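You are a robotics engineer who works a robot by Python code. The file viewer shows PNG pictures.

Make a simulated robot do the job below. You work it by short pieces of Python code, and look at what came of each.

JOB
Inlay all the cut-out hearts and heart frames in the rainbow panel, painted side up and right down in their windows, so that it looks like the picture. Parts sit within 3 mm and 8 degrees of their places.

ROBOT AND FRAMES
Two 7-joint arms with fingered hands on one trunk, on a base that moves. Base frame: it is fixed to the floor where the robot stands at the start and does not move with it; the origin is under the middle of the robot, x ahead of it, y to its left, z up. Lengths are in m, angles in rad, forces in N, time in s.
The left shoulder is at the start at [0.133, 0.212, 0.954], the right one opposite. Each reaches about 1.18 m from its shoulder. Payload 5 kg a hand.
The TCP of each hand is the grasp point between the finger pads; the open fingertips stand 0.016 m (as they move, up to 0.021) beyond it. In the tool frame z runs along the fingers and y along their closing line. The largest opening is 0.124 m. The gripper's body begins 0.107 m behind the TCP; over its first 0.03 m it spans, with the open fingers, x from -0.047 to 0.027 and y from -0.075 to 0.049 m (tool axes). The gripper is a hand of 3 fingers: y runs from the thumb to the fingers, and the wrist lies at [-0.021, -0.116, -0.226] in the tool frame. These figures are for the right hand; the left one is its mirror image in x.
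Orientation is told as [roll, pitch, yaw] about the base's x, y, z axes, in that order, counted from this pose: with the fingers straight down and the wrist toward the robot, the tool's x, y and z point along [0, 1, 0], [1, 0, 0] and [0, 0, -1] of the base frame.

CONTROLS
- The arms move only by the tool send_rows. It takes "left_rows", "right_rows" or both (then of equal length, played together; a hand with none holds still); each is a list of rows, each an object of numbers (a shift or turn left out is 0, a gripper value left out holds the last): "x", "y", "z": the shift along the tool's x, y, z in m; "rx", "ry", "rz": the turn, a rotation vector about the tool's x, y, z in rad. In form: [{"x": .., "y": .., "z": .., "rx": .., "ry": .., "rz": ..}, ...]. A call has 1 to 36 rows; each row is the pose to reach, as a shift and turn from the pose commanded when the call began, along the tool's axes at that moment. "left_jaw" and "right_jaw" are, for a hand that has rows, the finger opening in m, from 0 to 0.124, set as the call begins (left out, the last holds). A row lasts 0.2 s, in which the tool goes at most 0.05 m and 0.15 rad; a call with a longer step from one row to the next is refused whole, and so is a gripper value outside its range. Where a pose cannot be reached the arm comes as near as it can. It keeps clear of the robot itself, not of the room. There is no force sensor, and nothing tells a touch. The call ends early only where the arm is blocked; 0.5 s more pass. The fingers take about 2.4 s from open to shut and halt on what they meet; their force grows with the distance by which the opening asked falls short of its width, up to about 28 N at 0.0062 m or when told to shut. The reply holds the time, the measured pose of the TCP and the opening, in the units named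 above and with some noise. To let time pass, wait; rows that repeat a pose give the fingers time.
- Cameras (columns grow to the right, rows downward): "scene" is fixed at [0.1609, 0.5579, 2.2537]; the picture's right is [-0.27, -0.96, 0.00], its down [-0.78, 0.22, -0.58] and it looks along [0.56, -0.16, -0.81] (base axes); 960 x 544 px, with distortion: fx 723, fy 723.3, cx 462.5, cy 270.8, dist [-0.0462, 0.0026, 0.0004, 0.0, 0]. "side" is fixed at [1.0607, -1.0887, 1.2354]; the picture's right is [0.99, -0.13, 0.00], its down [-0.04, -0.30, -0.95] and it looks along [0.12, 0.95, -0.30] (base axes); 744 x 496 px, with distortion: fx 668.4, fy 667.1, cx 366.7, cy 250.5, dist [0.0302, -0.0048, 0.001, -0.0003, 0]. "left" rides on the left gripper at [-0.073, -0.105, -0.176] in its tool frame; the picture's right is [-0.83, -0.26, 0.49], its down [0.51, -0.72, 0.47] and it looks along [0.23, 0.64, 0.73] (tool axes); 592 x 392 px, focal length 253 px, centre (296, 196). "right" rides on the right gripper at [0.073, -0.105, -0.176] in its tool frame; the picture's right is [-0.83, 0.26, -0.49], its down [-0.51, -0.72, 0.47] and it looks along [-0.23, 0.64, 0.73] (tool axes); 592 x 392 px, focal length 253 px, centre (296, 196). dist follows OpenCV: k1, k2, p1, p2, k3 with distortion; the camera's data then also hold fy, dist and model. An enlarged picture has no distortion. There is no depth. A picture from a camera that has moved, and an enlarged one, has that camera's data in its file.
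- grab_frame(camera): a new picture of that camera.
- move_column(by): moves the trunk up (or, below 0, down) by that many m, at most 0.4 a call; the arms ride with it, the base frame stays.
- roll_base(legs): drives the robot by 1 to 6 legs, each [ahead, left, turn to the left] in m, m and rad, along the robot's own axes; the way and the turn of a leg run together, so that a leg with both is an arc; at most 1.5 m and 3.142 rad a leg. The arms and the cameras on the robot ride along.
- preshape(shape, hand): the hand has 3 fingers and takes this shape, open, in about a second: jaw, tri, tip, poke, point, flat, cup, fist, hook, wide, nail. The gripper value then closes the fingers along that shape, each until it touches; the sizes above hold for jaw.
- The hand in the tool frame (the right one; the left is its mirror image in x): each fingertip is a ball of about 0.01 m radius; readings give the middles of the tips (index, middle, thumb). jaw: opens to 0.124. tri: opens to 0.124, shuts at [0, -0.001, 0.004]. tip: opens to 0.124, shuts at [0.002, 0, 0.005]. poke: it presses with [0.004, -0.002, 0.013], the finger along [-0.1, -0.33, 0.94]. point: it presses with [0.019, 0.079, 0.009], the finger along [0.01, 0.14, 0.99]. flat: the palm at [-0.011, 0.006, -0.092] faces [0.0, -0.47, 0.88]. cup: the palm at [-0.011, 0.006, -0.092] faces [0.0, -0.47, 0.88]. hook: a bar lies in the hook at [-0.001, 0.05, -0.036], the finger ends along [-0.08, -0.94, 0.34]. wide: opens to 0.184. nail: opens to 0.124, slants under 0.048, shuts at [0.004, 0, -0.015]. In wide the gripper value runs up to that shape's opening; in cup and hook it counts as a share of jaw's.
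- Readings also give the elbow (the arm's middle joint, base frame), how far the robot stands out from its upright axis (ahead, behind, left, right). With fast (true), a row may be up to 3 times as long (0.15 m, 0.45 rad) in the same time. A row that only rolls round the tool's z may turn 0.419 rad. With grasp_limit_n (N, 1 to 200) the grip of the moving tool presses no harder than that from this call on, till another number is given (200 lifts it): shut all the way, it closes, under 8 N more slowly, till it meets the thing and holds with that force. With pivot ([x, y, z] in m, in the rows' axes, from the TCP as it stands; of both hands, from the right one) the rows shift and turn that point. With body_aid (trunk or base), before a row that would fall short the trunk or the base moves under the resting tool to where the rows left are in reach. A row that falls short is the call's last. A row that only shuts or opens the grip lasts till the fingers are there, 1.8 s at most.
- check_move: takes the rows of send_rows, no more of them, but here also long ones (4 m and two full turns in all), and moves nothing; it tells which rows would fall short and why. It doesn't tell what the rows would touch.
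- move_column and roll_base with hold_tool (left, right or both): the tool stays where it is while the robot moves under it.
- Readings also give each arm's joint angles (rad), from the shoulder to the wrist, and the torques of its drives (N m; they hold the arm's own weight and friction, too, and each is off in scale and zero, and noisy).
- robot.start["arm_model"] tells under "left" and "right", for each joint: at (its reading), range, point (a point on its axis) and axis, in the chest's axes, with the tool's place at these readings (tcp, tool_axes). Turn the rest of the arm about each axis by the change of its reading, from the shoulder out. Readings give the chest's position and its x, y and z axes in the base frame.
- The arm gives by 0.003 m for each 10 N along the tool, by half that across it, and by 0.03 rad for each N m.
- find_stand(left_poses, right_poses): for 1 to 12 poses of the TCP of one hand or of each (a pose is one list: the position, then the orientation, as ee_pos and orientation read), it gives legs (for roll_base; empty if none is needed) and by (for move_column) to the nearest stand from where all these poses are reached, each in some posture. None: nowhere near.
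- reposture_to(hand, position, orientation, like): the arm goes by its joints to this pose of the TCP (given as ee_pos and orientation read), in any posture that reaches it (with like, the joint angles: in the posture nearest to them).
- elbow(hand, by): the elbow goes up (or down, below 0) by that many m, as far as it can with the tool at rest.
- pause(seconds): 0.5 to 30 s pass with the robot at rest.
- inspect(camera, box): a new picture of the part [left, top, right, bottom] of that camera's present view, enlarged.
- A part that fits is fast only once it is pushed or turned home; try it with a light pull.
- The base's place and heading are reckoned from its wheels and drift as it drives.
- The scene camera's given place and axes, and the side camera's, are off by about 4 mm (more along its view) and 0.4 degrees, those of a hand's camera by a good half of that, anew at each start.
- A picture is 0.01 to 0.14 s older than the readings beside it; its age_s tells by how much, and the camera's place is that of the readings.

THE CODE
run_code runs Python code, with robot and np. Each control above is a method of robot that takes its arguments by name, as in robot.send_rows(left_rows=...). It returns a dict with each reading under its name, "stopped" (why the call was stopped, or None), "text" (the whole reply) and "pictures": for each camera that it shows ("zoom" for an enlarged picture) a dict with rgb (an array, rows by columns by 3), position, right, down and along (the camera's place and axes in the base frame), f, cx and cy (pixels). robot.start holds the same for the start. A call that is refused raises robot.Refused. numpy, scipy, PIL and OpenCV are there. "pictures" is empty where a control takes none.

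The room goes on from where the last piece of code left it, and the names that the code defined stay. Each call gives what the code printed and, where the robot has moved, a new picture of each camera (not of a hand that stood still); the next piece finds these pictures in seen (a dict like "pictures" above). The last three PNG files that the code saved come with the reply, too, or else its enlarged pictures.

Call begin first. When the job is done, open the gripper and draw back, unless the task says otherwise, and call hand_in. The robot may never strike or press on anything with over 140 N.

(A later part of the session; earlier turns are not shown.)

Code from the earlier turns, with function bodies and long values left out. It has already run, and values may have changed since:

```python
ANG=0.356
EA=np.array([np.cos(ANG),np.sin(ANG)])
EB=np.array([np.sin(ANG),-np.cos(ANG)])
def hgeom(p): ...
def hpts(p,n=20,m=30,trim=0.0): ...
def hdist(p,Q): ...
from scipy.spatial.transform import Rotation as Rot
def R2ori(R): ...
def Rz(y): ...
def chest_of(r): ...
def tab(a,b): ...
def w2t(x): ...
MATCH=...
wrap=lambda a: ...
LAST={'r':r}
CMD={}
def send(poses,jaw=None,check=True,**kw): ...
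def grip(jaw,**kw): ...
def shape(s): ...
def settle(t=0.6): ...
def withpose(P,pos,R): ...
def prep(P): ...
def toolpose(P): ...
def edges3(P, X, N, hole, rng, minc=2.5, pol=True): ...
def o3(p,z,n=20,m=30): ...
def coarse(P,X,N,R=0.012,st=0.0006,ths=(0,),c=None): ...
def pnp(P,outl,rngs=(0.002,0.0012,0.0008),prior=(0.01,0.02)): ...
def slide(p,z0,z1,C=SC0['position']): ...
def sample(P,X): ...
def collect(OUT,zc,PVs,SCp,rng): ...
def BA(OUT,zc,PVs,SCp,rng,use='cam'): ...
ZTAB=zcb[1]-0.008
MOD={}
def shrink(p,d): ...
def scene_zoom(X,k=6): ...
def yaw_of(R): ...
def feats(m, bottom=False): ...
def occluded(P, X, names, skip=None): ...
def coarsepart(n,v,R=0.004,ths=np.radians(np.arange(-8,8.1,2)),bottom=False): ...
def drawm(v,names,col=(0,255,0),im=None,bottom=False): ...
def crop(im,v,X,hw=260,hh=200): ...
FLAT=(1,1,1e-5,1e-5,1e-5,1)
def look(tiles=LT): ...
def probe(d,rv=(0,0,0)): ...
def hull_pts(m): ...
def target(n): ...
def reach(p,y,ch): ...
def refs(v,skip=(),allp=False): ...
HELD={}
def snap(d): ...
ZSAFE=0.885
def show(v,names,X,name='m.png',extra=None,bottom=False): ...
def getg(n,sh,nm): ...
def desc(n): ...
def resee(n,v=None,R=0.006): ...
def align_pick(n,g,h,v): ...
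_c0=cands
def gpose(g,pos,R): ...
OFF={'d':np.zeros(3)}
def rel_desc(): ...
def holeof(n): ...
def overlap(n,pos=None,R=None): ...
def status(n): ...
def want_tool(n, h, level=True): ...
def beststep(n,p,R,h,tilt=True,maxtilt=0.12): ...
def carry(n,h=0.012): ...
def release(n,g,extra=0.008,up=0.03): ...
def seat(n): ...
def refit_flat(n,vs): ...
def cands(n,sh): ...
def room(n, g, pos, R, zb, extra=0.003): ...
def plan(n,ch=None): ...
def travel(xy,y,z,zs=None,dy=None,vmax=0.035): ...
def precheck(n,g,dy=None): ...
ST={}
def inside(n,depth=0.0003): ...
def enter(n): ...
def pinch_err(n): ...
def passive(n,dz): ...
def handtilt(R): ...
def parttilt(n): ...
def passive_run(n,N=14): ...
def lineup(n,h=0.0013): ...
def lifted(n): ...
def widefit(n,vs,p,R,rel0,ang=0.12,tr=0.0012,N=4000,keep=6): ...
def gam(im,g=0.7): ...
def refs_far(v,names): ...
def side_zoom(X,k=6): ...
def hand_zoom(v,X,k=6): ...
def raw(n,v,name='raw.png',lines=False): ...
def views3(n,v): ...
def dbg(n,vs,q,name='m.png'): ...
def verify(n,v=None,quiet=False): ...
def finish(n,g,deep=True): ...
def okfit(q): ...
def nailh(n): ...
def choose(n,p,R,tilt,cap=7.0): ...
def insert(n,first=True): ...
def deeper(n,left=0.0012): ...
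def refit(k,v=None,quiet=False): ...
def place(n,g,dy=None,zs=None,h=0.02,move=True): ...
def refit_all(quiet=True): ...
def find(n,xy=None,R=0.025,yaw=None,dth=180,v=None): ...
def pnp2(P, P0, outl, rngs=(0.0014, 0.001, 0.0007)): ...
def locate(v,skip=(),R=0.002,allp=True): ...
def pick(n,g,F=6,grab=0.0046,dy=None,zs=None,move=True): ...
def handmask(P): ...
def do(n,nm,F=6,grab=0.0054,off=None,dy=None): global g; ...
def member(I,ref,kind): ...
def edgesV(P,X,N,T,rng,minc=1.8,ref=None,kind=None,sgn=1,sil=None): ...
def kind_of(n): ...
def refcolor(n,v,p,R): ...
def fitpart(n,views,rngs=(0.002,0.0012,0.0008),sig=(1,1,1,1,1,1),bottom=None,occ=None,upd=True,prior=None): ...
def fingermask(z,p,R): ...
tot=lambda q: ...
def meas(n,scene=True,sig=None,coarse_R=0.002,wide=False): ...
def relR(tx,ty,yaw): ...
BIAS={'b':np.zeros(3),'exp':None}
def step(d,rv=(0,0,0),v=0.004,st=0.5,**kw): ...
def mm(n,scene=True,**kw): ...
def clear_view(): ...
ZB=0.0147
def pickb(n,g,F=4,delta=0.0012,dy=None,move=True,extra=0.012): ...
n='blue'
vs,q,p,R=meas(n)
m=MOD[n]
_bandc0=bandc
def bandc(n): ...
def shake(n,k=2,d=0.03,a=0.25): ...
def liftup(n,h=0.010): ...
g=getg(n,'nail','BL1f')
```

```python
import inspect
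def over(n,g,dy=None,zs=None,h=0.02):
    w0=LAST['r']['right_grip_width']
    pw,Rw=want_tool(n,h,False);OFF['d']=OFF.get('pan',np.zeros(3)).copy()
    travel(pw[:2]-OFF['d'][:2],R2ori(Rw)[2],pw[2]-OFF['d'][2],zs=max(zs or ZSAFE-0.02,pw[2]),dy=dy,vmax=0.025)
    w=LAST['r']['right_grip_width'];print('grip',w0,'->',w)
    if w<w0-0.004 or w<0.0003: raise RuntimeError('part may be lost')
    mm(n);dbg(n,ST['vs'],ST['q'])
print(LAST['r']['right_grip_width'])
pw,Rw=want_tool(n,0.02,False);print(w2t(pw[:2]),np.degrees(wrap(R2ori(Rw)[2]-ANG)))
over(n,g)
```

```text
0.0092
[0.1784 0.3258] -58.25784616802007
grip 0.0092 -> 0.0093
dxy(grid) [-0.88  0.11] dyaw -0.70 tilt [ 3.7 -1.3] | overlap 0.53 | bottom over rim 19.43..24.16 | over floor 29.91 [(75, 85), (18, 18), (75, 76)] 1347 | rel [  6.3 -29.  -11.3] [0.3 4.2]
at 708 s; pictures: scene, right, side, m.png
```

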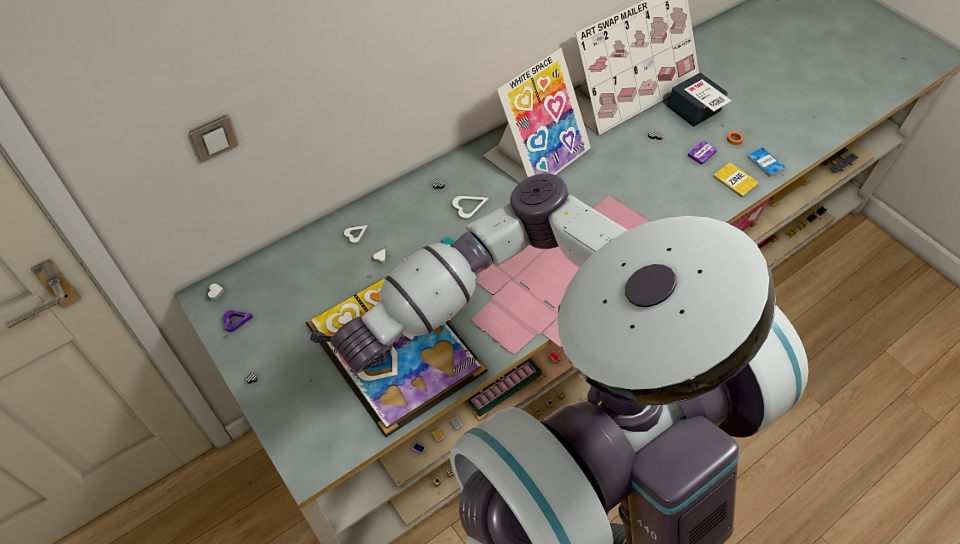

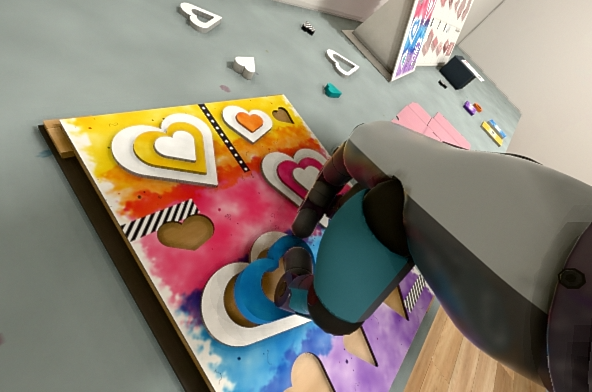

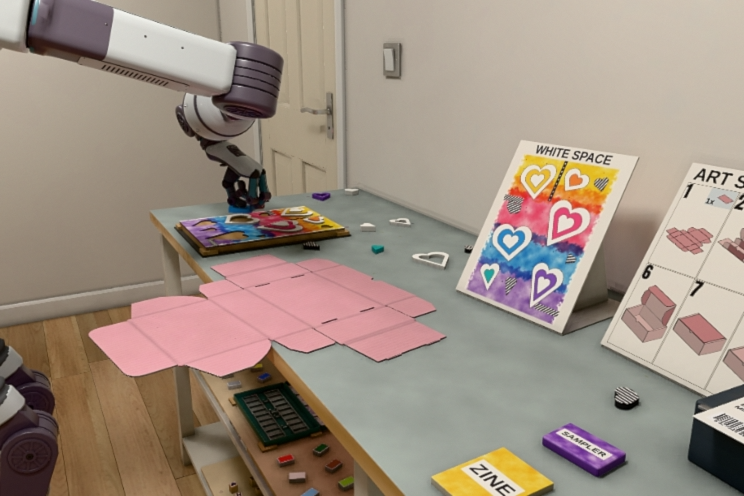

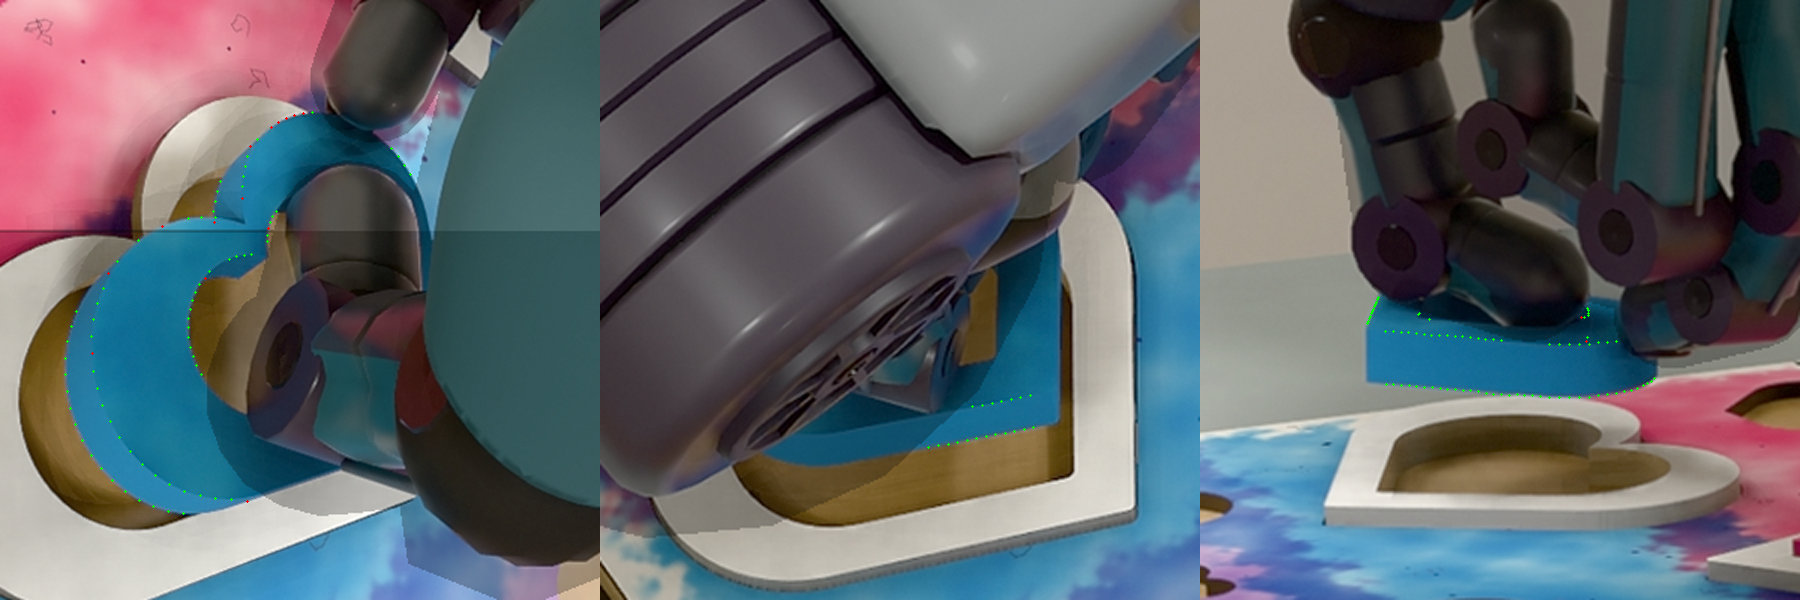

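```python
place(n,g,move=False)
```

```text
dxy(grid) [-0.87  0.1 ] dyaw -0.68 tilt [ 3.7 -1.3] | overlap 0.51 | bottom over rim 19.42..24.13 | over floor 29.89 [(74, 84), (19, 19), (76, 78)] 1339 | rel [  6.3 -29.  -11.3] [0.3 4.2] 
refit Fb [(82, 82), (159, 166), (66, 67)] [-0.03 -0.02 -0.87]
dxy(grid) [-0.27 -0.86] dyaw -0.22 tilt [-2.3  1.1] | overlap 0.36 | bottom over rim 2.05..5.14 | over floor 11.52 [(79, 87), (8, 23), (85, 90)] 1343 | rel [  6.  -29.6  -9.5] [0.5 1.5] 
dxy(grid) [-0.12  0.73] dyaw -0.19 tilt [ 0.4 -0.2] | overlap 0.23 | bottom over rim 2.23..2.71 | over floor 10.47 [(78, 88), (11, 11), (90, 94)] 1315 | rel [  6.  -29.7  -9.6] [0.2 1.4] 
dxy(grid) [-0.18 -0.18] dyaw -0.20 tilt [0.4 0.1] | overlap -0.22 | bottom over rim 0.97..1.35 | over floor 9.16 [(81, 87), (12, 12), (85, 90)] 1297 | rel [  6.  -29.7  -9.6] [0.5 1.4] 
dxy(grid) [-0.13 -0.18] dyaw -0.17 tilt [ 0.2 -0.1] | overlap -0.27 | bottom over rim -0.11..0.14 | over floor 8.01 [(59, 65), (2, 2), (53, 56)] 1304 | rel [  6.  -29.6  -9.5] [0.3 1.3] 
dxy(grid) [-0.2 -0.1] dyaw -0.19 tilt [ 0.2 -0.2] | overlap -0.22 | bottom over rim -1.11..-0.80 | over floor 7.04 [(61, 66), (2, 2), (53, 58)] 1278 | rel [  6.  -29.7  -9.6] [0.2 1.3] 
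dxy(grid) [-0.15  0.21] dyaw -0.16 tilt [ 0.  -0.4] | overlap -0.28 | bottom over rim -5.86..-5.44 | over floor 2.32 [(57, 61), (4, 4), (50, 62)] 1255 | rel [  6.1 -29.8  -9.7] [-0.1  1.2] 
blue dxy(grid) [0.14 0.04] dyaw 0.04 tilt [-0. -0.] | overlap -0.28 | bottom over rim -8.06..-8.01 | over floor -0.05 [(80, 83), (65, 67), (193, 193)] [0.02 0.03 0.02 1.06 1.42 1.73] (0.13, 1336, 1398, 1430)
SEATED dxy(grid) [0.12 0.03] dyaw 0.03 tilt [-0. -0.] | overlap -0.30 | bottom over rim -8.00..-8.00 | over floor -0.01
at 719 s; pictures: scene, right, side, m.png
```

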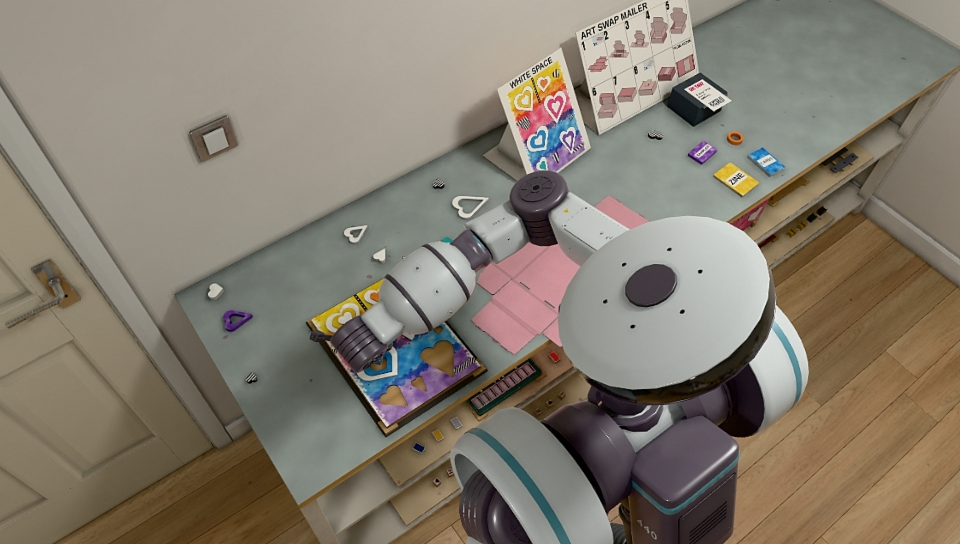

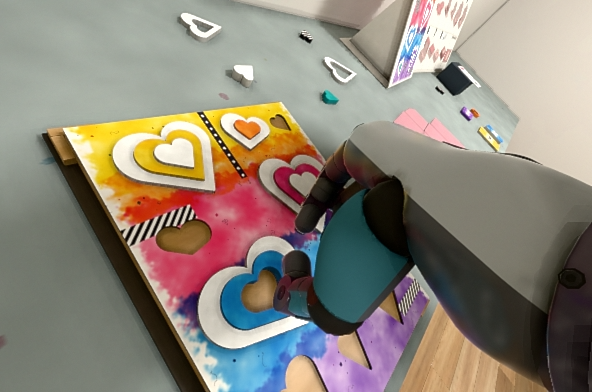

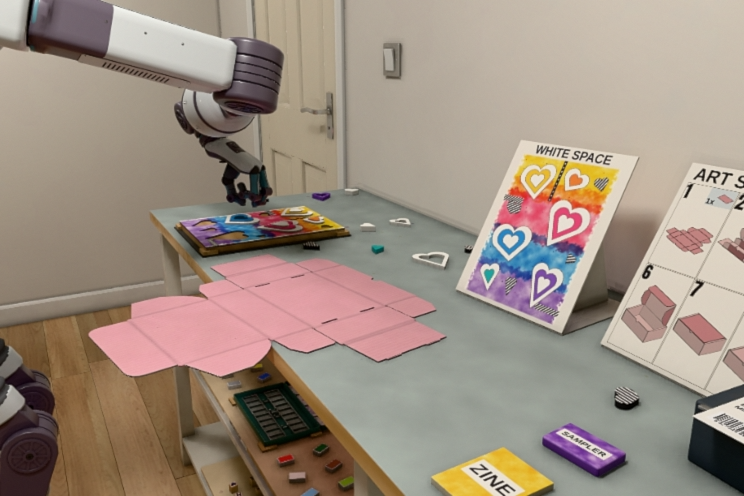

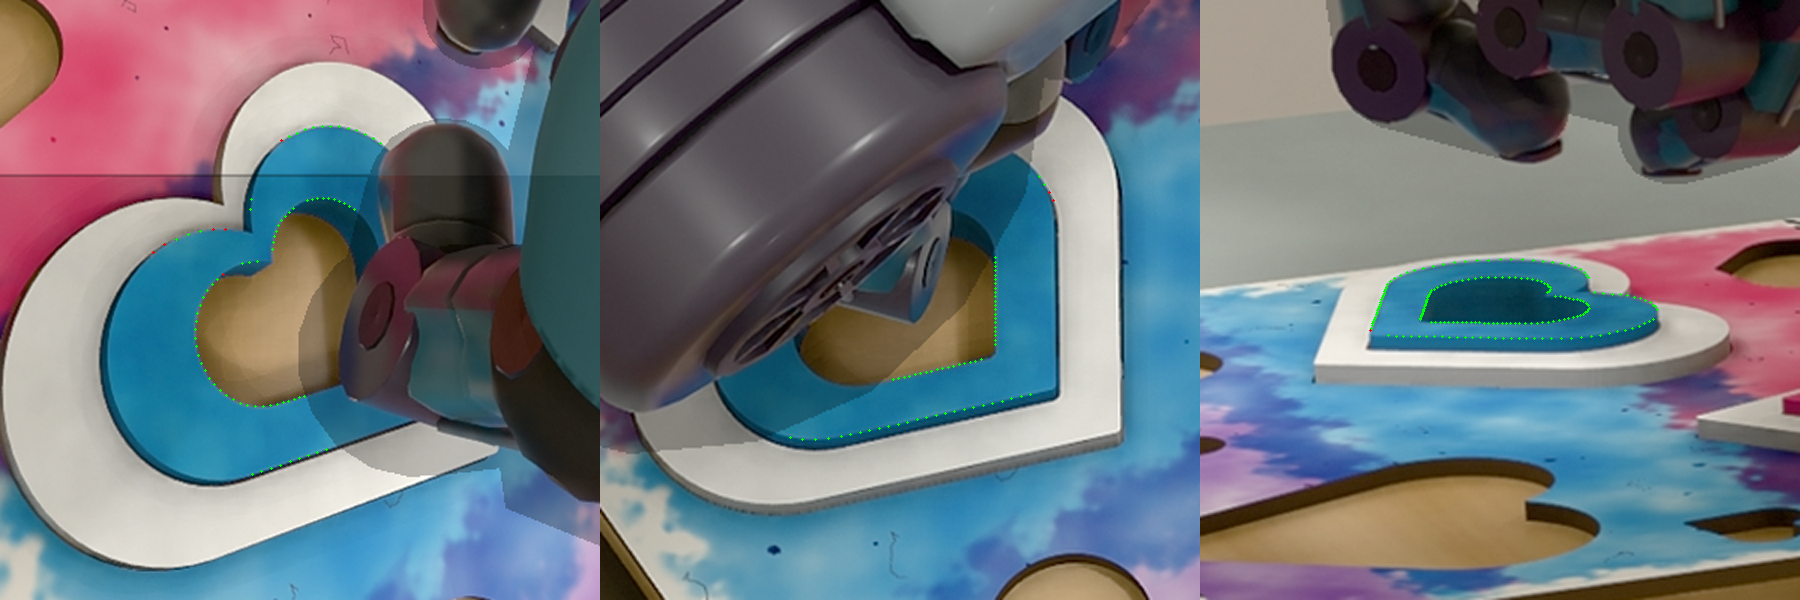

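```python
for k in ['Fteal','Fc','teal']:
    plan(k)
    for gg in cands(k,'nail'):
        if gg['name'].startswith('BL') or k=='teal':
            c0,y0=gpose(gg,MOD[k]['pos'],MOD[k]['R']);c1,y1=gpose(gg,*target(k))
            print('   ',gg['name'],'%.0f -> %.0f'%(np.degrees(wrap(y0-ANG)),np.degrees(wrap(y1-ANG))),'w %.1f com %.1f half %.1f'%(gg['width']*1000,gg['com']*1000,gg['half']*1000),end=' ');precheck(k,gg)
```

```text
Fteal S2t w 48 com -2 yaw 34 -> -41 room 27 wh3 / -8 Fb q6 -0.7 -1.87 q4 0.77
Fteal B1f w 8 com 0 yaw -25 -> -100 room 50 None / 33 Fb q6 -1.14 -1.89 q4 0.77
Fteal B2t w 7 com 0 yaw 34 -> -41 room 28 wh3 / 19 blue q6 -0.7 -1.89 q4 0.87
Fteal BL1f w 15 com -2 yaw 53 -> -21 room 50 None / -6 Fb q6 -0.84 -1.91 q4 0.27
Fteal BL2t w 15 com 4 yaw -50 -> -124 room 50 None / 33 Fb q6 -1.43 -1.89 q4 0.7
    BL1f 53 -> -21 w 14.8 com -2.4 half 17.6 Fteal BL1f OK
    BL1t -127 -> 159 w 14.8 com -2.4 half 17.6 Fteal BL1t right hand would fall short: row 8, 9, 10, 11, 12, 13, 14, 25, 26, 27 (row 8: the arm is stretched; short by 0.036 m and 0.122 rad; another posture of the arm reaches the last pose; with body_aid the robot looks for a place from which the rows are in reach)
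    BL2f 130 -> 56 w 14.7 com 4.0 half 17.6 Fteal BL2f right hand would fall short: row 9, 10, 11, 12, 13, 14 (row 9: the arm is stretched; short by 0.016 m and 0.14 rad; another posture of the arm reaches the last pose; with body_aid the robot looks for a place from which the rows are in reach)
    BL2t -50 -> -124 w 14.7 com 4.0 half 17.6 Fteal BL2t right hand would fall short: row 23, 24, 25, 26, 27 (row 23: joint 2, 3, 7 at its end (1 is at the shoulder); short by 0.021 m and 0.07 rad; another posture of the arm reaches the last pose; with body_aid the robot looks for a place from which the rows are in reach)
Fc B1f w 8 com 0 yaw -40 -> -125 room 50 None / 50 None q6 -1.27 -1.9 q4 1.27
Fc BL1f w 15 com -4 yaw 41 -> -44 room 26 st3 / 50 None q6 -0.74 -1.92 q4 1.01
Fc BL2t w 14 com 6 yaw -63 -> -148 room 26 teal / 11 Fd q6 -1.63 -1.84 q4 1.32
    BL1f 41 -> -44 w 14.7 com -3.8 half 17.5 Fc BL1f OK
    BL1t -139 -> 136 w 14.7 com -3.8 half 17.5 Fc BL1t right hand would fall short: row 10, 11, 12, 26, 27 (row 10: the arm is stretched; short by 0.019 m and 0.052 rad; another posture of the arm reaches the last pose; with body_aid the robot looks for a place from which the rows are in reach)
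    BL2f 117 -> 32 w 14.5 com 5.7 half 17.4 Fc BL2f OK
    BL2t -63 -> -148 w 14.5 com 5.7 half 17.4 Fc BL2t right hand would fall short: row 22, 23, 24, 25, 26, 27 (row 22: joint 6, 7 at its end (1 is at the shoulder); short by 0.013 m and 2.251 rad; another posture of the arm reaches the last pose; with body_aid the robot looks for a place from which the rows are in reach)
teal LL+ w 28 com 5 yaw 137 -> 105 room 50 None / 25 Fb q6 -1.64 -0.89 q4 0.65
teal S1f w 27 com -2 yaw -68 -> -99 room 50 None / 38 Fb q6 -1.83 -1.89 q4 1.43
teal S1t w 27 com 2 yaw 112 -> 81 room 50 None / 38 Fb q6 -1.38 -0.83 q4 0.89
teal S2f w 26 com 1 yaw 171 -> 139 room 50 None / 15 blue q6 -1.85 -1.19 q4 0.49
teal S2t w 26 com -1 yaw -9 -> -41 room 50 None / 16 blue q6 -1.12 -1.87 q4 1.61
    LL+ 137 -> 105 w 28.1 com 5.2 half 23.7 teal LL+ right hand would fall short: row 10, 11, 12, 13, 14, 15, 16, 17, 18, 19 (row 10: joint 6, 7 at its end (1 is at the shoulder); short by 0.008 m and 1.536 rad; another posture of the arm reaches the last pose; with body_aid the robot looks for a place from which the rows are in reach)
    LL- -43 -> -75 w 28.1 com -5.2 half 23.7 teal LL- right hand would fall short: row 26, 27 (row 26: joint 6, 7 at its end (1 is at the shoulder); short by 0.027 m and 0.035 rad; another posture of the arm reaches the last pose; with body_aid the robot looks for a place from which the rows are in reach)
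    S1f -68 -> -99 w 26.9 com -1.6 half 23.1 teal S1f right hand would fall short: row 23, 24, 25, 26, 27 (row 23: joint 3, 7 at its end (1 is at the shoulder); short by 0.022 m and 0.035 rad; another posture of the arm reaches the last pose; with body_aid the robot looks for a place from which the rows are in reach)
    S1t 112 -> 81 w 26.9 com 1.6 half 23.1 teal S1t OK
    S2f 171 -> 139 w 25.8 com 1.2 half 22.6 teal S2f right hand would fall short: row 8, 9, 10, 11, 12, 13, 14, 15, 16, 17, 18, 19, 20, 21, 22, 23, 24, 25, 26, 27 (row 8: joint 6, 7 at its end (1 is at the shoulder); short by 0.011 m and 1.99 rad; another posture of the arm reaches the last pose; with body_aid the robot looks for a place from which the rows are in reach)
    S2t -9 -> -41 w 25.8 com -1.2 half 22.6 teal S2t OK
at 719 s; pictures: scene, side
```

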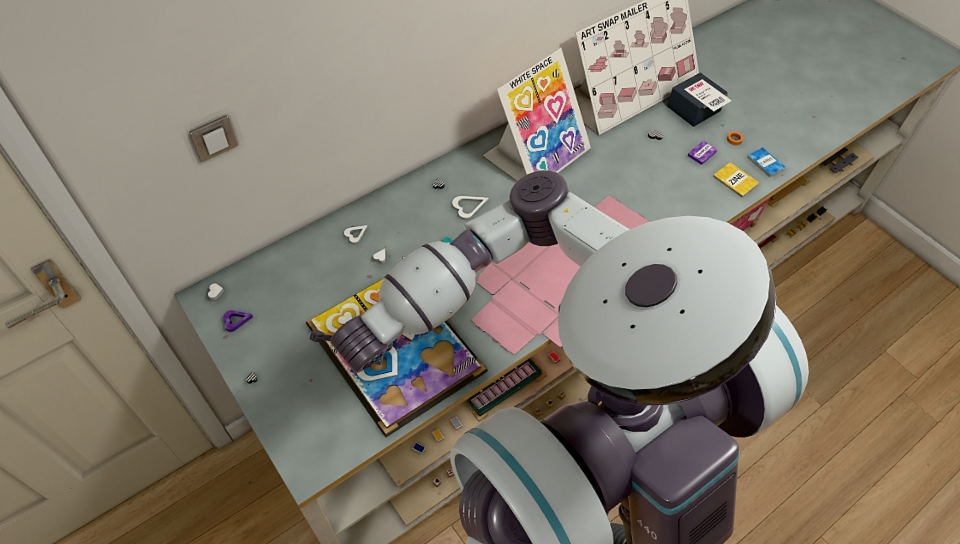

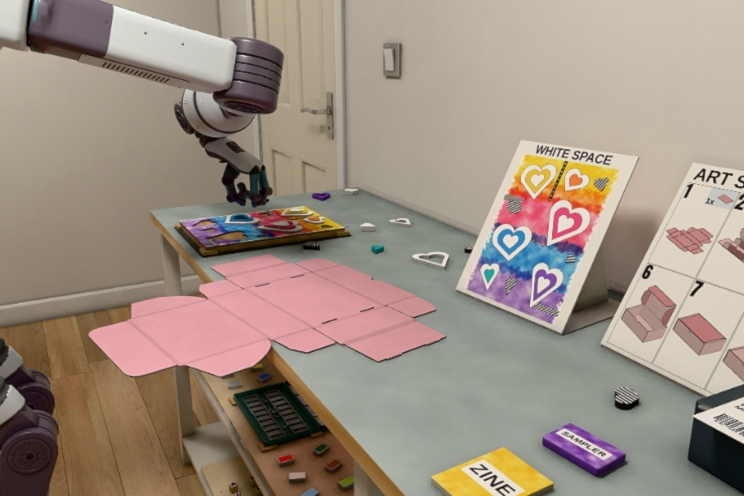

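```python
for k,m in MOD.items():
    if m['win']: continue
    P=hpts(m['outer'])[0];s='%-8s outer %s'%(k,(np.ptp(P,axis=0)*1000).round(1))
    if m['hole'] is not None:
        s+=' hole %s'%((np.ptp(hpts(m['hole'])[0],axis=0)*1000).round(1))
        for gg in bandc(k):
            if gg['name'][-1]!='f': continue
            d=np.array([np.cos(gg['ang']),np.sin(gg['ang'])]);e=np.arange(0,0.06,0.001);C=gg['c']-d*(gg['width']/2)-e[:,None]*d
            hd=-hdist(m['hole'],C)
            s+=' | %s w%.0f clr@8,11,20,28: %s'%(gg['name'],gg['width']*1000,(hd[[8,11,20,28]]*1000).round(0))
    print(s)
print([ (gg['name'],round(gg['width']*1000,1)) for gg in _c0('Fteal','tip')],[ (gg['name'],round(gg['width']*1000,1)) for gg in _c0('Forange','tip')],[ (gg['name'],round(gg['width']*1000,1)) for gg in _c0('purple','tip')])
```

```text
wh1      outer [35.2 41.2]
purple   outer [67.5 54. ] hole [40.1 31.9] | B1f w8 clr@8,11,20,28: [ 8.  9. -0.  2.] | B2f w7 clr@8,11,20,28: [ 8.  6. -2.  2.] | BL1f w14 clr@8,11,20,28: [ 8. 10. 11.  3.] | BL2f w14 clr@8,11,20,28: [ 8.  0. 10.  4.]
wh2      outer [33.6 35.8]
Fa       outer [84.  89.5] hole [59.9 63.5] | B1f w9 clr@8,11,20,28: [ 8. 11. 12.  4.] | B2f w8 clr@8,11,20,28: [ 8. 11.  6.  7.] | BL1f w14 clr@8,11,20,28: [ 8. 11. -2. 12.] | BL2f w14 clr@8,11,20,28: [ 8. 11. -5.  3.]
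Fb       outer [ 87.9 103.1] hole [62.6 73.1] | B1f w11 clr@8,11,20,28: [ 8. 11. 20.  9.] | B2f w9 clr@8,11,20,28: [ 8. 11. 20.  8.] | BL1f w16 clr@8,11,20,28: [ 8. 11. 19.  2.] | BL2f w16 clr@8,11,20,28: [ 8. 11. 20. -1.]
pink     outer [73.  70.9] hole [43.  41.5] | B1f w9 clr@8,11,20,28: [ 8. 11.  5.  6.] | B2f w10 clr@8,11,20,28: [ 8. 11.  2.  9.] | BL1f w17 clr@8,11,20,28: [ 8. 11. 10. 10.] | BL2f w17 clr@8,11,20,28: [ 8. 11.  8.  9.]
orange   outer [28.8 33. ]
Fteal    outer [64.2 51.6] hole [35.8 28.7] | B1f w8 clr@8,11,20,28: [ 8.  3.  7. -0.] | B2f w7 clr@8,11,20,28: [ 8.  5.  6. -2.] | BL1f w15 clr@8,11,20,28: [ 8.  8.  7. -0.] | BL2f w15 clr@8,11,20,28: [8. 8. 9. 1.]
wh3      outer [38.7 31. ]
wh4      outer [41.7 40.6]
blue     outer [61.5 72. ] hole [36.3 42.3] | B1f w11 clr@8,11,20,28: [ 8. 11.  6.  7.] | B2f w9 clr@8,11,20,28: [ 8. 11.  1.  2.] | BL1f w16 clr@8,11,20,28: [ 8. 11.  5.  9.] | BL2f w16 clr@8,11,20,28: [ 8. 11.  8. 10.]
teal     outer [34.7 28. ]
Fc       outer [96.8 77.4] hole [68.8 55. ] | B1f w8 clr@8,11,20,28: [ 8. 11.  6. 10.] | B2f w7 clr@8,11,20,28: [ 8. 11.  9.  1.] | BL1f w15 clr@8,11,20,28: [ 8. 11. -2. 18.] | BL2f w14 clr@8,11,20,28: [ 8. 11. 13. 16.]
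yellow   outer [58.8 62.6] hole [34.9 36.8] | B1f w9 clr@8,11,20,28: [8. 5. 7. 4.] | B2f w8 clr@8,11,20,28: [ 8. 11.  1.  2.] | BL1f w14 clr@8,11,20,28: [ 8. -1.  7.  5.] | BL2f w14 clr@8,11,20,28: [ 8. 11.  8.  5.]
Forange  outer [53.5 61.1] hole [30.  33.9] | B1f w8 clr@8,11,20,28: [ 8.  4.  5. -1.] | B2f w10 clr@8,11,20,28: [8. 2. 3. 1.] | BL1f w14 clr@8,11,20,28: [8. 8. 4. 4.] | BL2f w14 clr@8,11,20,28: [ 8. -2.  9.  2.]
Fd       outer [104.4 101.4] hole [74.3 71.9] | B1f w9 clr@8,11,20,28: [ 8. 11. 20.  8.] | B2f w10 clr@8,11,20,28: [ 8. 11. 20.  9.] | BL1f w17 clr@8,11,20,28: [ 8. 11. 20. -1.] | BL2f w17 clr@8,11,20,28: [ 8. 11. -5. 16.]
st1      outer [23.4 23. ]
st2      outer [43.  28.9]
st3      outer [31.4 30.8]
st4      outer [28.8 41.7]
[('LL+', np.float64(50.7)), ('LL-', np.float64(50.7)), ('S1f', np.float64(48.7)), ('S1t', np.float64(48.7)), ('S2f', np.float64(46.5)), ('S2t', np.float64(46.5))] [('LL+', np.float64(60.6)), ('LL-', np.float64(60.6)), ('S1f', np.float64(48.5)), ('S1t', np.float64(48.5)), ('S2f', np.float64(53.5)), ('S2t', np.float64(53.5))] [('LL+', np.float64(53.1)), ('LL-', np.float64(53.1)), ('S1f', np.float64(50.6)), ('S1t', np.float64(50.6)), ('S2f', np.float64(49.2)), ('S2t', np.float64(49.2))]
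at 719 s; pictures: none, as the robot has not moved
```

```python
def place(n,g,dy=None,zs=None,h=0.02,move=True,left=0.0012):
    if move: over(n,g,dy,zs,h)
    else: mm(n)
    if not MOD[MATCH[n]]['win']: refit(MATCH[n],ST['vs'][0])
    ok=insert(n,False);OFF['pan']=OFF['d'].copy()
    if ok:
        deeper(n,left);return finish(n,g,deep=False)
    print('NOT IN');dbg(n,ST['vs'],ST['q']);return False
n='Fc';g=getg(n,'nail','BL1f');refit_all();OFF['d']=np.array([0,0.004,0.0004])
pick(n,g,F=6,grab=0.0054)
```

```text
seen (0.16, 490, 557, 562) ([(142, 160), (201, 202), (63, 195)], array([ 0.1, -0.1, -0.6])) [-1.2  2.   1.8]
over (0.18, 458, 535, 546) [ 0.4 -0.7  3.5] [-0.6  2.1  0.9]
grab depth 5.5
grip 0.0077 of 0.0147
pos [1365.58  208.27] top-tab 7.76 tilt [-0.09 -0.04] yaw 105.87 [(81, 144), (173, 184), (104, 159)] rel [  5.72 -37.1  -10.41] tilt(tool) [ 0.21 -0.08] yaw 45.34
pos [1365.65  207.92] top-tab 11.95 tilt [-0.55 -0.07] yaw 105.88 [(100, 149), (162, 196), (102, 159)] rel [  5.47 -37.43 -10.46] tilt(tool) [ 0.57 -0.3 ] yaw 45.32
pos [1364.91  207.82] top-tab 21.72 tilt [-0.58 -0.04] yaw 105.87 [(119, 150), (160, 193), (113, 157)] rel [  5.51 -37.35 -10.22] tilt(tool) [ 0.6  -0.29] yaw 45.35 0.0077
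at 736 s; pictures: scene, right, side, pick.png
```

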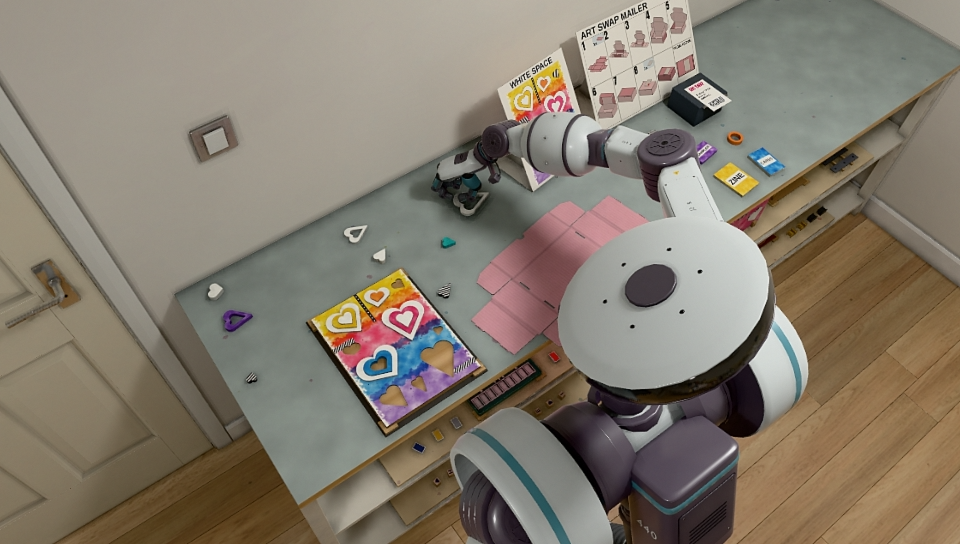

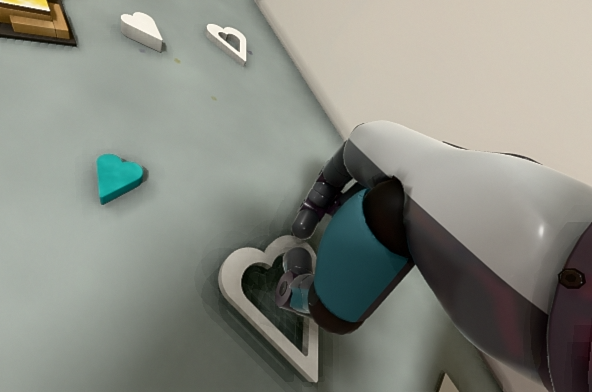

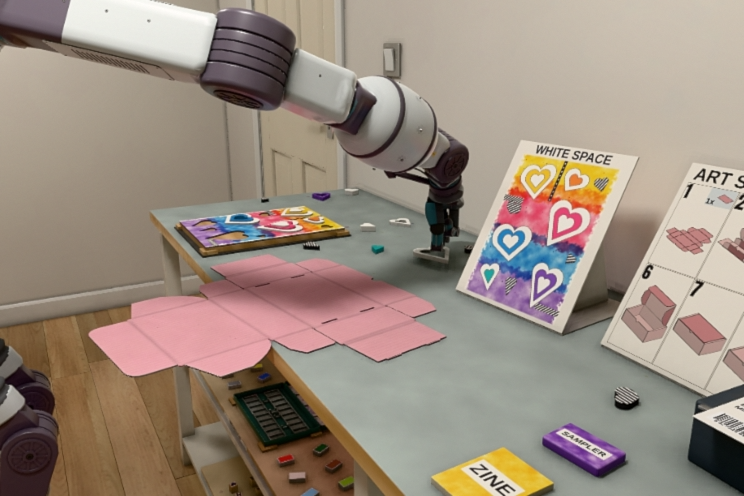

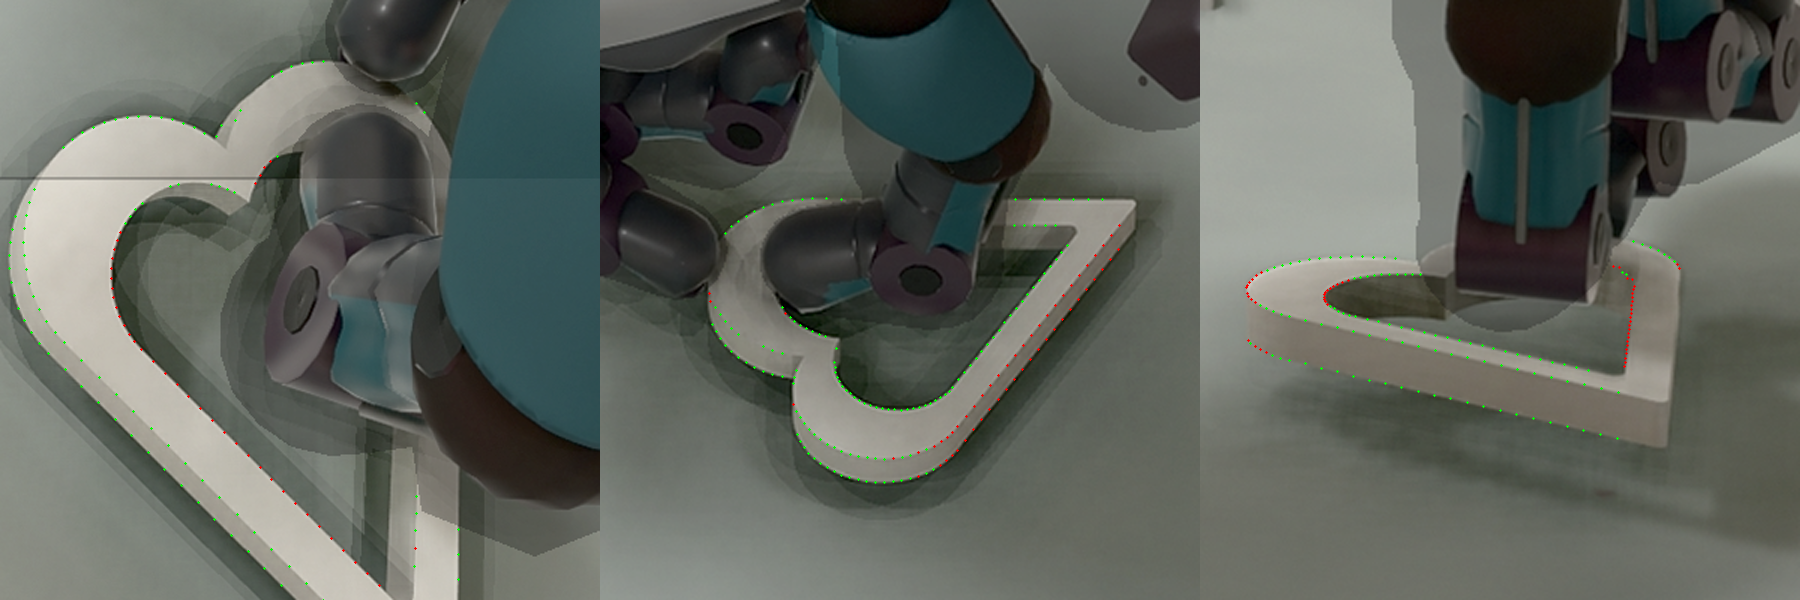

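```python
place(n,g)
```

```text
grip 0.0077 -> 0.0057
dxy(grid) [-4.27 -7.31] dyaw 13.95 tilt [ 2.1 13.3] | overlap 14.46 | bottom over rim 7.73..28.04 | over floor 22.12 [(44, 129), (15, 33), (11, 24)] 1036 | rel [ -0.8 -38.9  -8.3] [13.3 -0.9] 
dxy(grid) [-2.82 -8.21] dyaw 8.76 tilt [ 1.8 25.2] | overlap 11.02 | bottom over rim -3.58..33.34 | over floor 20.21 [(85, 95), (41, 41), (63, 99)] 1053 | rel [  0.3 -37.8  -5.8] [24.9 -4. ] 
dxy(grid) [ 0.19 -0.69] dyaw -0.05 tilt [ 5.7 24.8] | overlap 0.02 | bottom over rim -3.73..33.48 | over floor 20.21 [(84, 95), (52, 56), (57, 95)] 913 | rel [  0.2 -37.8  -5.8] [25.  -4.1] recentre [0.4 0.  0. ]
dxy(grid) [ 0.17 -0.72] dyaw -0.00 tilt [ 5.7 24.9] | overlap 0.01 | bottom over rim -4.79..32.47 | over floor 19.16 [(78, 95), (50, 55), (58, 98)] 905 | rel [  0.2 -37.7  -5.7] [25.1 -4.1] 
dxy(grid) [ 0.26 -0.66] dyaw 0.25 tilt [ 5.9 24.2] | overlap 0.09 | bottom over rim -5.14..31.45 | over floor 18.33 [(95, 115), (47, 51), (66, 104)] 908 | rel [  0.3 -37.6  -6. ] [24.6 -3.6] 
dxy(grid) [-0.01 -0.47] dyaw 2.97 tilt [ 3.9 21.2] | overlap 0.54 | bottom over rim -4.09..27.24 | over floor 16.74 [(83, 102), (54, 62), (47, 69)] 898 | rel [ -0.2 -38.1  -5.5] [21.  -4.4] 
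dxy(grid) [ 0.14 -0.07] dyaw -0.02 tilt [ 4.5 20.9] | overlap -0.11 | bottom over rim -4.17..26.78 | over floor 16.60 [(80, 95), (61, 69), (55, 91)] 828 | rel [ -0.2 -38.2  -5.2] [20.9 -4.8] 
dxy(grid) [ 0.06 -0.91] dyaw 1.44 tilt [ 5.3 21. ] | overlap -0.04 | bottom over rim -4.74..27.14 | over floor 16.14 [(85, 91), (61, 63), (67, 84)] 823 | rel [ -0.9 -37.9  -5.7] [21.3 -4.2] 
dxy(grid) [-0.53 -1.07] dyaw 0.28 tilt [ 6.1 20.8] | overlap -0.16 | bottom over rim -4.67..27.50 | over floor 16.23 [(87, 114), (61, 74), (58, 96)] 834 | rel [ -0.9 -37.8  -5.9] [21.5 -3.9] 
dxy(grid) [-0.59 -1.01] dyaw 0.42 tilt [ 6.1 20.6] | overlap -0.03 | bottom over rim -5.36..26.45 | over floor 15.35 [(91, 114), (58, 72), (54, 97)] 816 | rel [ -0.9 -37.8  -6.1] [21.2 -3.8] 
dxy(grid) [-0.52 -0.59] dyaw -0.02 tilt [ 6.3 20.2] | overlap -0.01 | bottom over rim -4.95..26.43 | over floor 15.49 [(93, 115), (68, 75), (58, 98)] 814 | rel [ -0.9 -37.9  -6.3] [20.9 -3.6] 
dxy(grid) [-0.54 -0.45] dyaw 0.17 tilt [ 6.7 19.5] | overlap 0.19 | bottom over rim -5.08..25.78 | over floor 14.91 [(94, 114), (62, 74), (60, 98)] 813 | rel [ -0.8 -37.9  -6.7] [20.5 -2.9] 
dxy(grid) [-0.58  0.12] dyaw 0.02 tilt [ 6.9 18.4] | overlap 0.50 | bottom over rim -3.73..25.79 | over floor 15.46 [(93, 116), (68, 76), (68, 97)] 814 | rel [ -0.8 -38.1  -7.3] [19.6 -2.4] 
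dxy(grid) [-0.42  0.02] dyaw 0.02 tilt [ 7.4 18.4] | overlap 0.34 | bottom over rim -4.57..25.48 | over floor 14.78 [(105, 128), (65, 76), (64, 75)] 796 | rel [ -0.8 -37.8  -7.7] [19.9 -2. ] 
dxy(grid) [-0.26 -0.73] dyaw -0.57 tilt [ 7.6 18.6] | overlap -0.40 | bottom over rim -4.78..25.51 | over floor 14.71 [(107, 129), (64, 72), (68, 81)] 795 | rel [ -0.8 -37.8  -7.6] [20.1 -2.1] 
dxy(grid) [-0.12 -0.93] dyaw -0.56 tilt [ 8.1 18.8] | overlap -0.18 | bottom over rim -5.68..25.37 | over floor 14.09 [(109, 134), (52, 73), (68, 102)] 805 | rel [ -0.8 -37.5  -7.9] [20.5 -1.7] 
dxy(grid) [ 0.03 -1.11] dyaw -0.45 tilt [ 8.7 18.5] | overlap 0.06 | bottom over rim -6.28..24.88 | over floor 13.37 [(97, 134), (48, 70), (127, 142)] 800 | rel [ -0.9 -37.2  -8.2] [20.5 -1. ] 
dxy(grid) [-0.05 -0.13] dyaw -0.41 tilt [ 8.8 18.5] | overlap -0.10 | bottom over rim -6.29..24.98 | over floor 13.39 [(99, 134), (51, 73), (127, 141)] 796 | rel [ -0.9 -37.3  -8.1] [20.6 -0.9] 
dxy(grid) [ 0.13 -0.37] dyaw -0.39 tilt [ 9.  18.5] | overlap -0.24 | bottom over rim -7.17..24.33 | over floor 12.58 [(74, 134), (44, 72), (102, 133)] 779 | rel [ -1.  -37.   -8.2] [20.7 -0.8] 
dxy(grid) [-0.17  0.33] dyaw 0.65 tilt [ 9.1 15. ] | overlap 0.60 | bottom over rim -4.37..22.74 | over floor 12.76 [(116, 135), (63, 74), (86, 118)] 766 | rel [ -1.  -37.3  -9.4] [17.7  1. ] 
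dxy(grid) [-0.22 -1.01] dyaw 0.85 tilt [ 7.  13.9] | overlap 0.26 | bottom over rim -4.33..19.44 | over floor 11.48 [(107, 130), (69, 88), (89, 110)] 762 | rel [ -2.2 -37.4  -8.1] [15.7 -0.7] 
dxy(grid) [-0.47 -1.09] dyaw 0.95 tilt [ 7.  13.1] | overlap 0.46 | bottom over rim -4.40..18.47 | over floor 10.86 [(110, 129), (78, 90), (95, 114)] 778 | rel [ -2.4 -37.5  -8.4] [15.1 -0.3] 
dxy(grid) [-0.6  -0.75] dyaw 0.39 tilt [ 7.6 12.6] | overlap 0.15 | bottom over rim -4.40..18.30 | over floor 10.65 [(108, 129), (82, 93), (99, 116)] 764 | rel [ -2.7 -37.6  -8.5] [14.9  0.2] 
dxy(grid) [-0.62 -0.79] dyaw 0.70 tilt [ 7.4 11.7] | overlap 0.23 | bottom over rim -4.34..17.02 | over floor 9.97 [(110, 130), (83, 93), (97, 114)] 747 | rel [ -2.8 -37.6  -8.7] [14.   0.5] 
dxy(grid) [-0.5   0.22] dyaw 0.03 tilt [-0.4  0.4] | overlap 0.13 | bottom over rim -4.16..-3.48 | over floor 0.14 [(72, 76), (41, 56), (59, 74)] 718 | rel [ -5.  -37.5   0.5] [ 0.4 -0.5] recentre [0.  0.4 0. ]
Fc dxy(grid) [-0.45  0.27] dyaw 0.10 tilt [ 0. -0.] | overlap 0.14 | bottom over rim -4.03..-3.98 | over floor -0.01 [(93, 110), (93, 94), (191, 191)] [0.02 0.02 0.02 0.73 0.72 0.93] (0.19, 793, 1024, 1053)
SEATED dxy(grid) [-0.45  0.27] dyaw 0.11 tilt [ 0. -0.] | overlap 0.14 | bottom over rim -4.00..-4.00 | over floor -0.00
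at 773 s; pictures: scene, right, side, m.png
```

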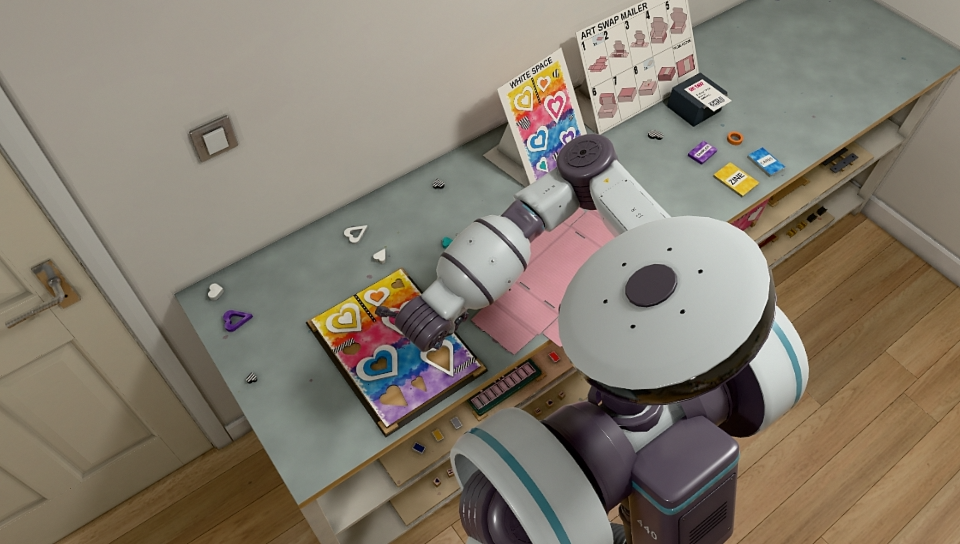

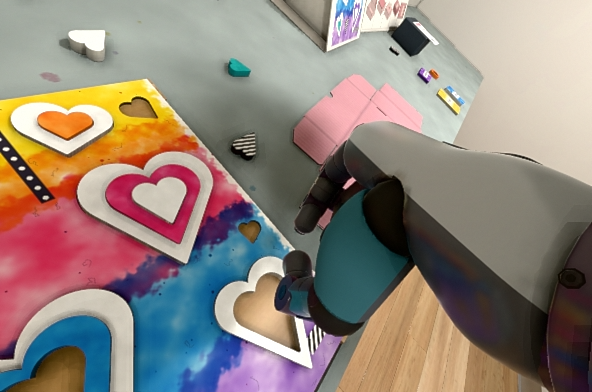

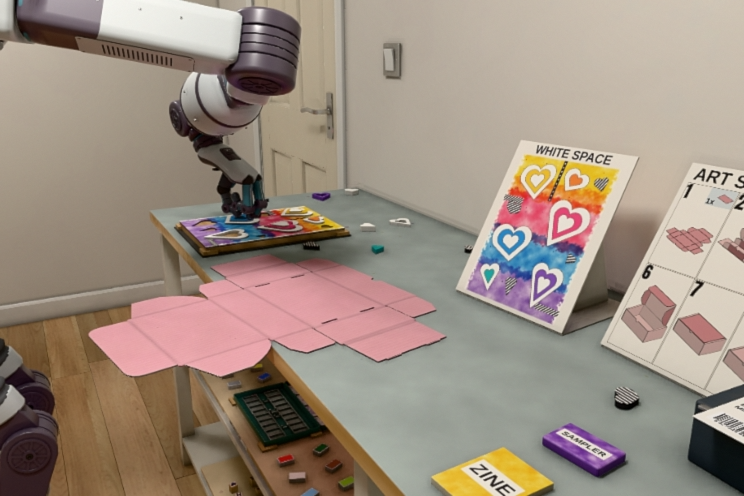

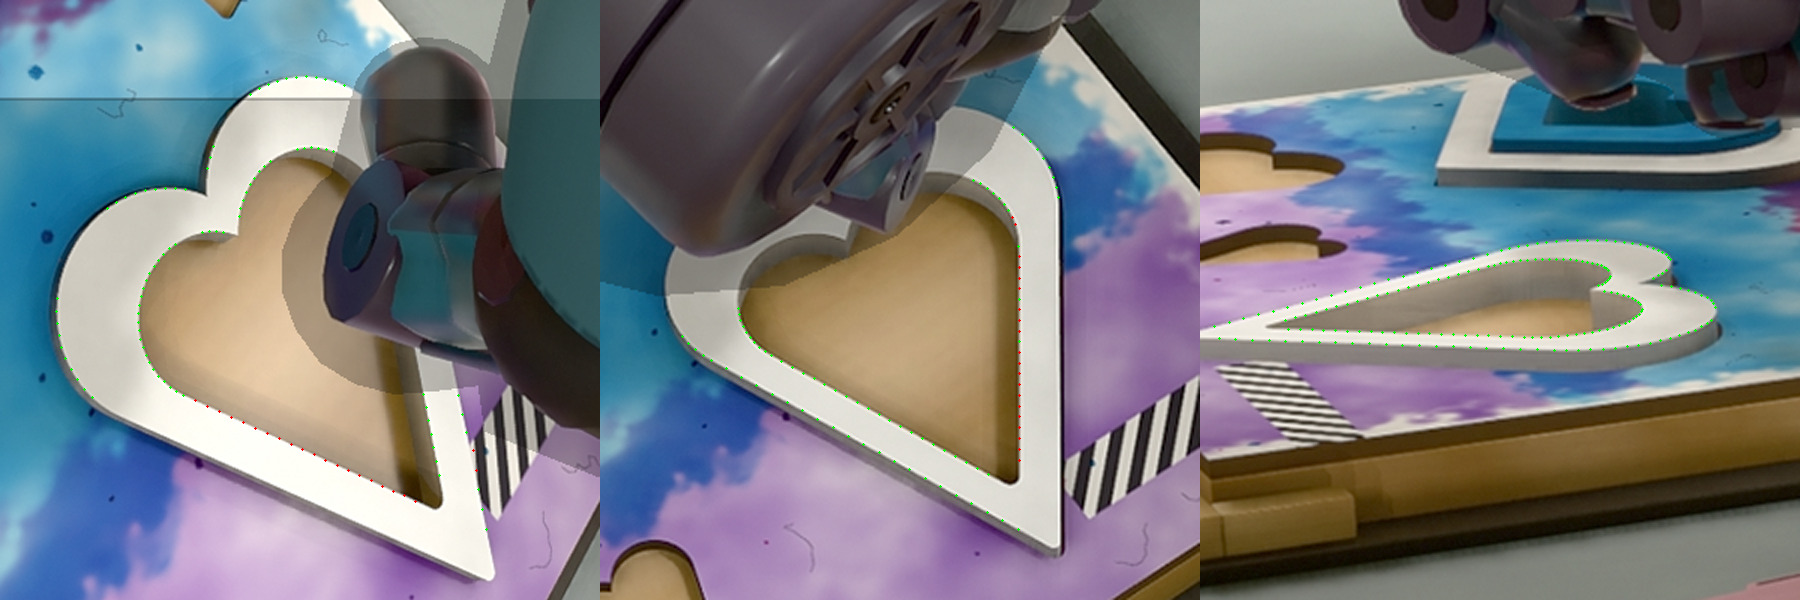

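```python
n='Fteal';g=getg(n,'nail','BL1f');refit_all(False);OFF['d']=np.array([-0.001,0.0013,0.0004])
if precheck(n,g): pick(n,g,F=6,grab=0.0054)
```

```text
refit wh2 [(72, 73), (91, 95)] [-0.11  0.13 -0.53]
refit Fa [(76, 76), (117, 125)] [ 0.01 -0.02 -0.55]
refit Fb [(73, 73), (95, 97)] [-0.05 -0.12  0.29]
refit pink [(0, 0), (76, 77)] [ 0.03 -0.05  1.26]
refit orange [(78, 80), (78, 94)] [-0.01 -0.03 -1.08]
refit wh4 [(0, 0), (94, 94)] [-0.04  0.07 -2.18]
refit blue [(164, 168), (96, 96)] [-0.02 -0.    1.99]
refit Fc [(93, 94), (191, 191)] [ 0.   -0.07  0.08]
refit yellow [(73, 73), (75, 80)] [-0.07  0.07 -1.18]
refit Forange [(70, 70), (129, 135)] [-0.03  0.03 -3.1 ]
refit Fd [(8, 8), (123, 123)] [ 0.02 -0.03 -2.66]
Fteal BL1f OK
seen (0.13, 319, 323, 325) ([(116, 124), (213, 219), (181, 205)], array([ 0.1, -0. ,  0.3])) [-1.6  0.6  0.9]
over (0.12, 242, 246, 263) [-0.6  0.6  4.9] [-1.9  1.2  1.4]
grab depth 5.1
grip 0.0101 of 0.0148
pos [1349.04  513.87] top-tab 7.89 tilt [0.13 0.15] yaw 115.70 [(85, 88), (130, 132), (86, 91)] rel [  6.36 -21.1  -10.5 ] tilt(tool) [-0.09  0.19] yaw 47.59
pos [1350.27  514.71] top-tab 12.39 tilt [0.41 0.03] yaw 115.53 [(86, 88), (126, 128), (107, 108)] rel [  6.46 -21.18 -10.45] tilt(tool) [-0.38  0.14] yaw 47.77
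pos [1350.78  515.13] top-tab 22.02 tilt [ 0.52 -0.12] yaw 115.55 [(74, 87), (116, 119), (108, 109)] rel [  6.44 -21.19 -10.43] tilt(tool) [-0.51  0.04] yaw 47.74 0.01
at 793 s; pictures: scene, right, side, pick.png
```

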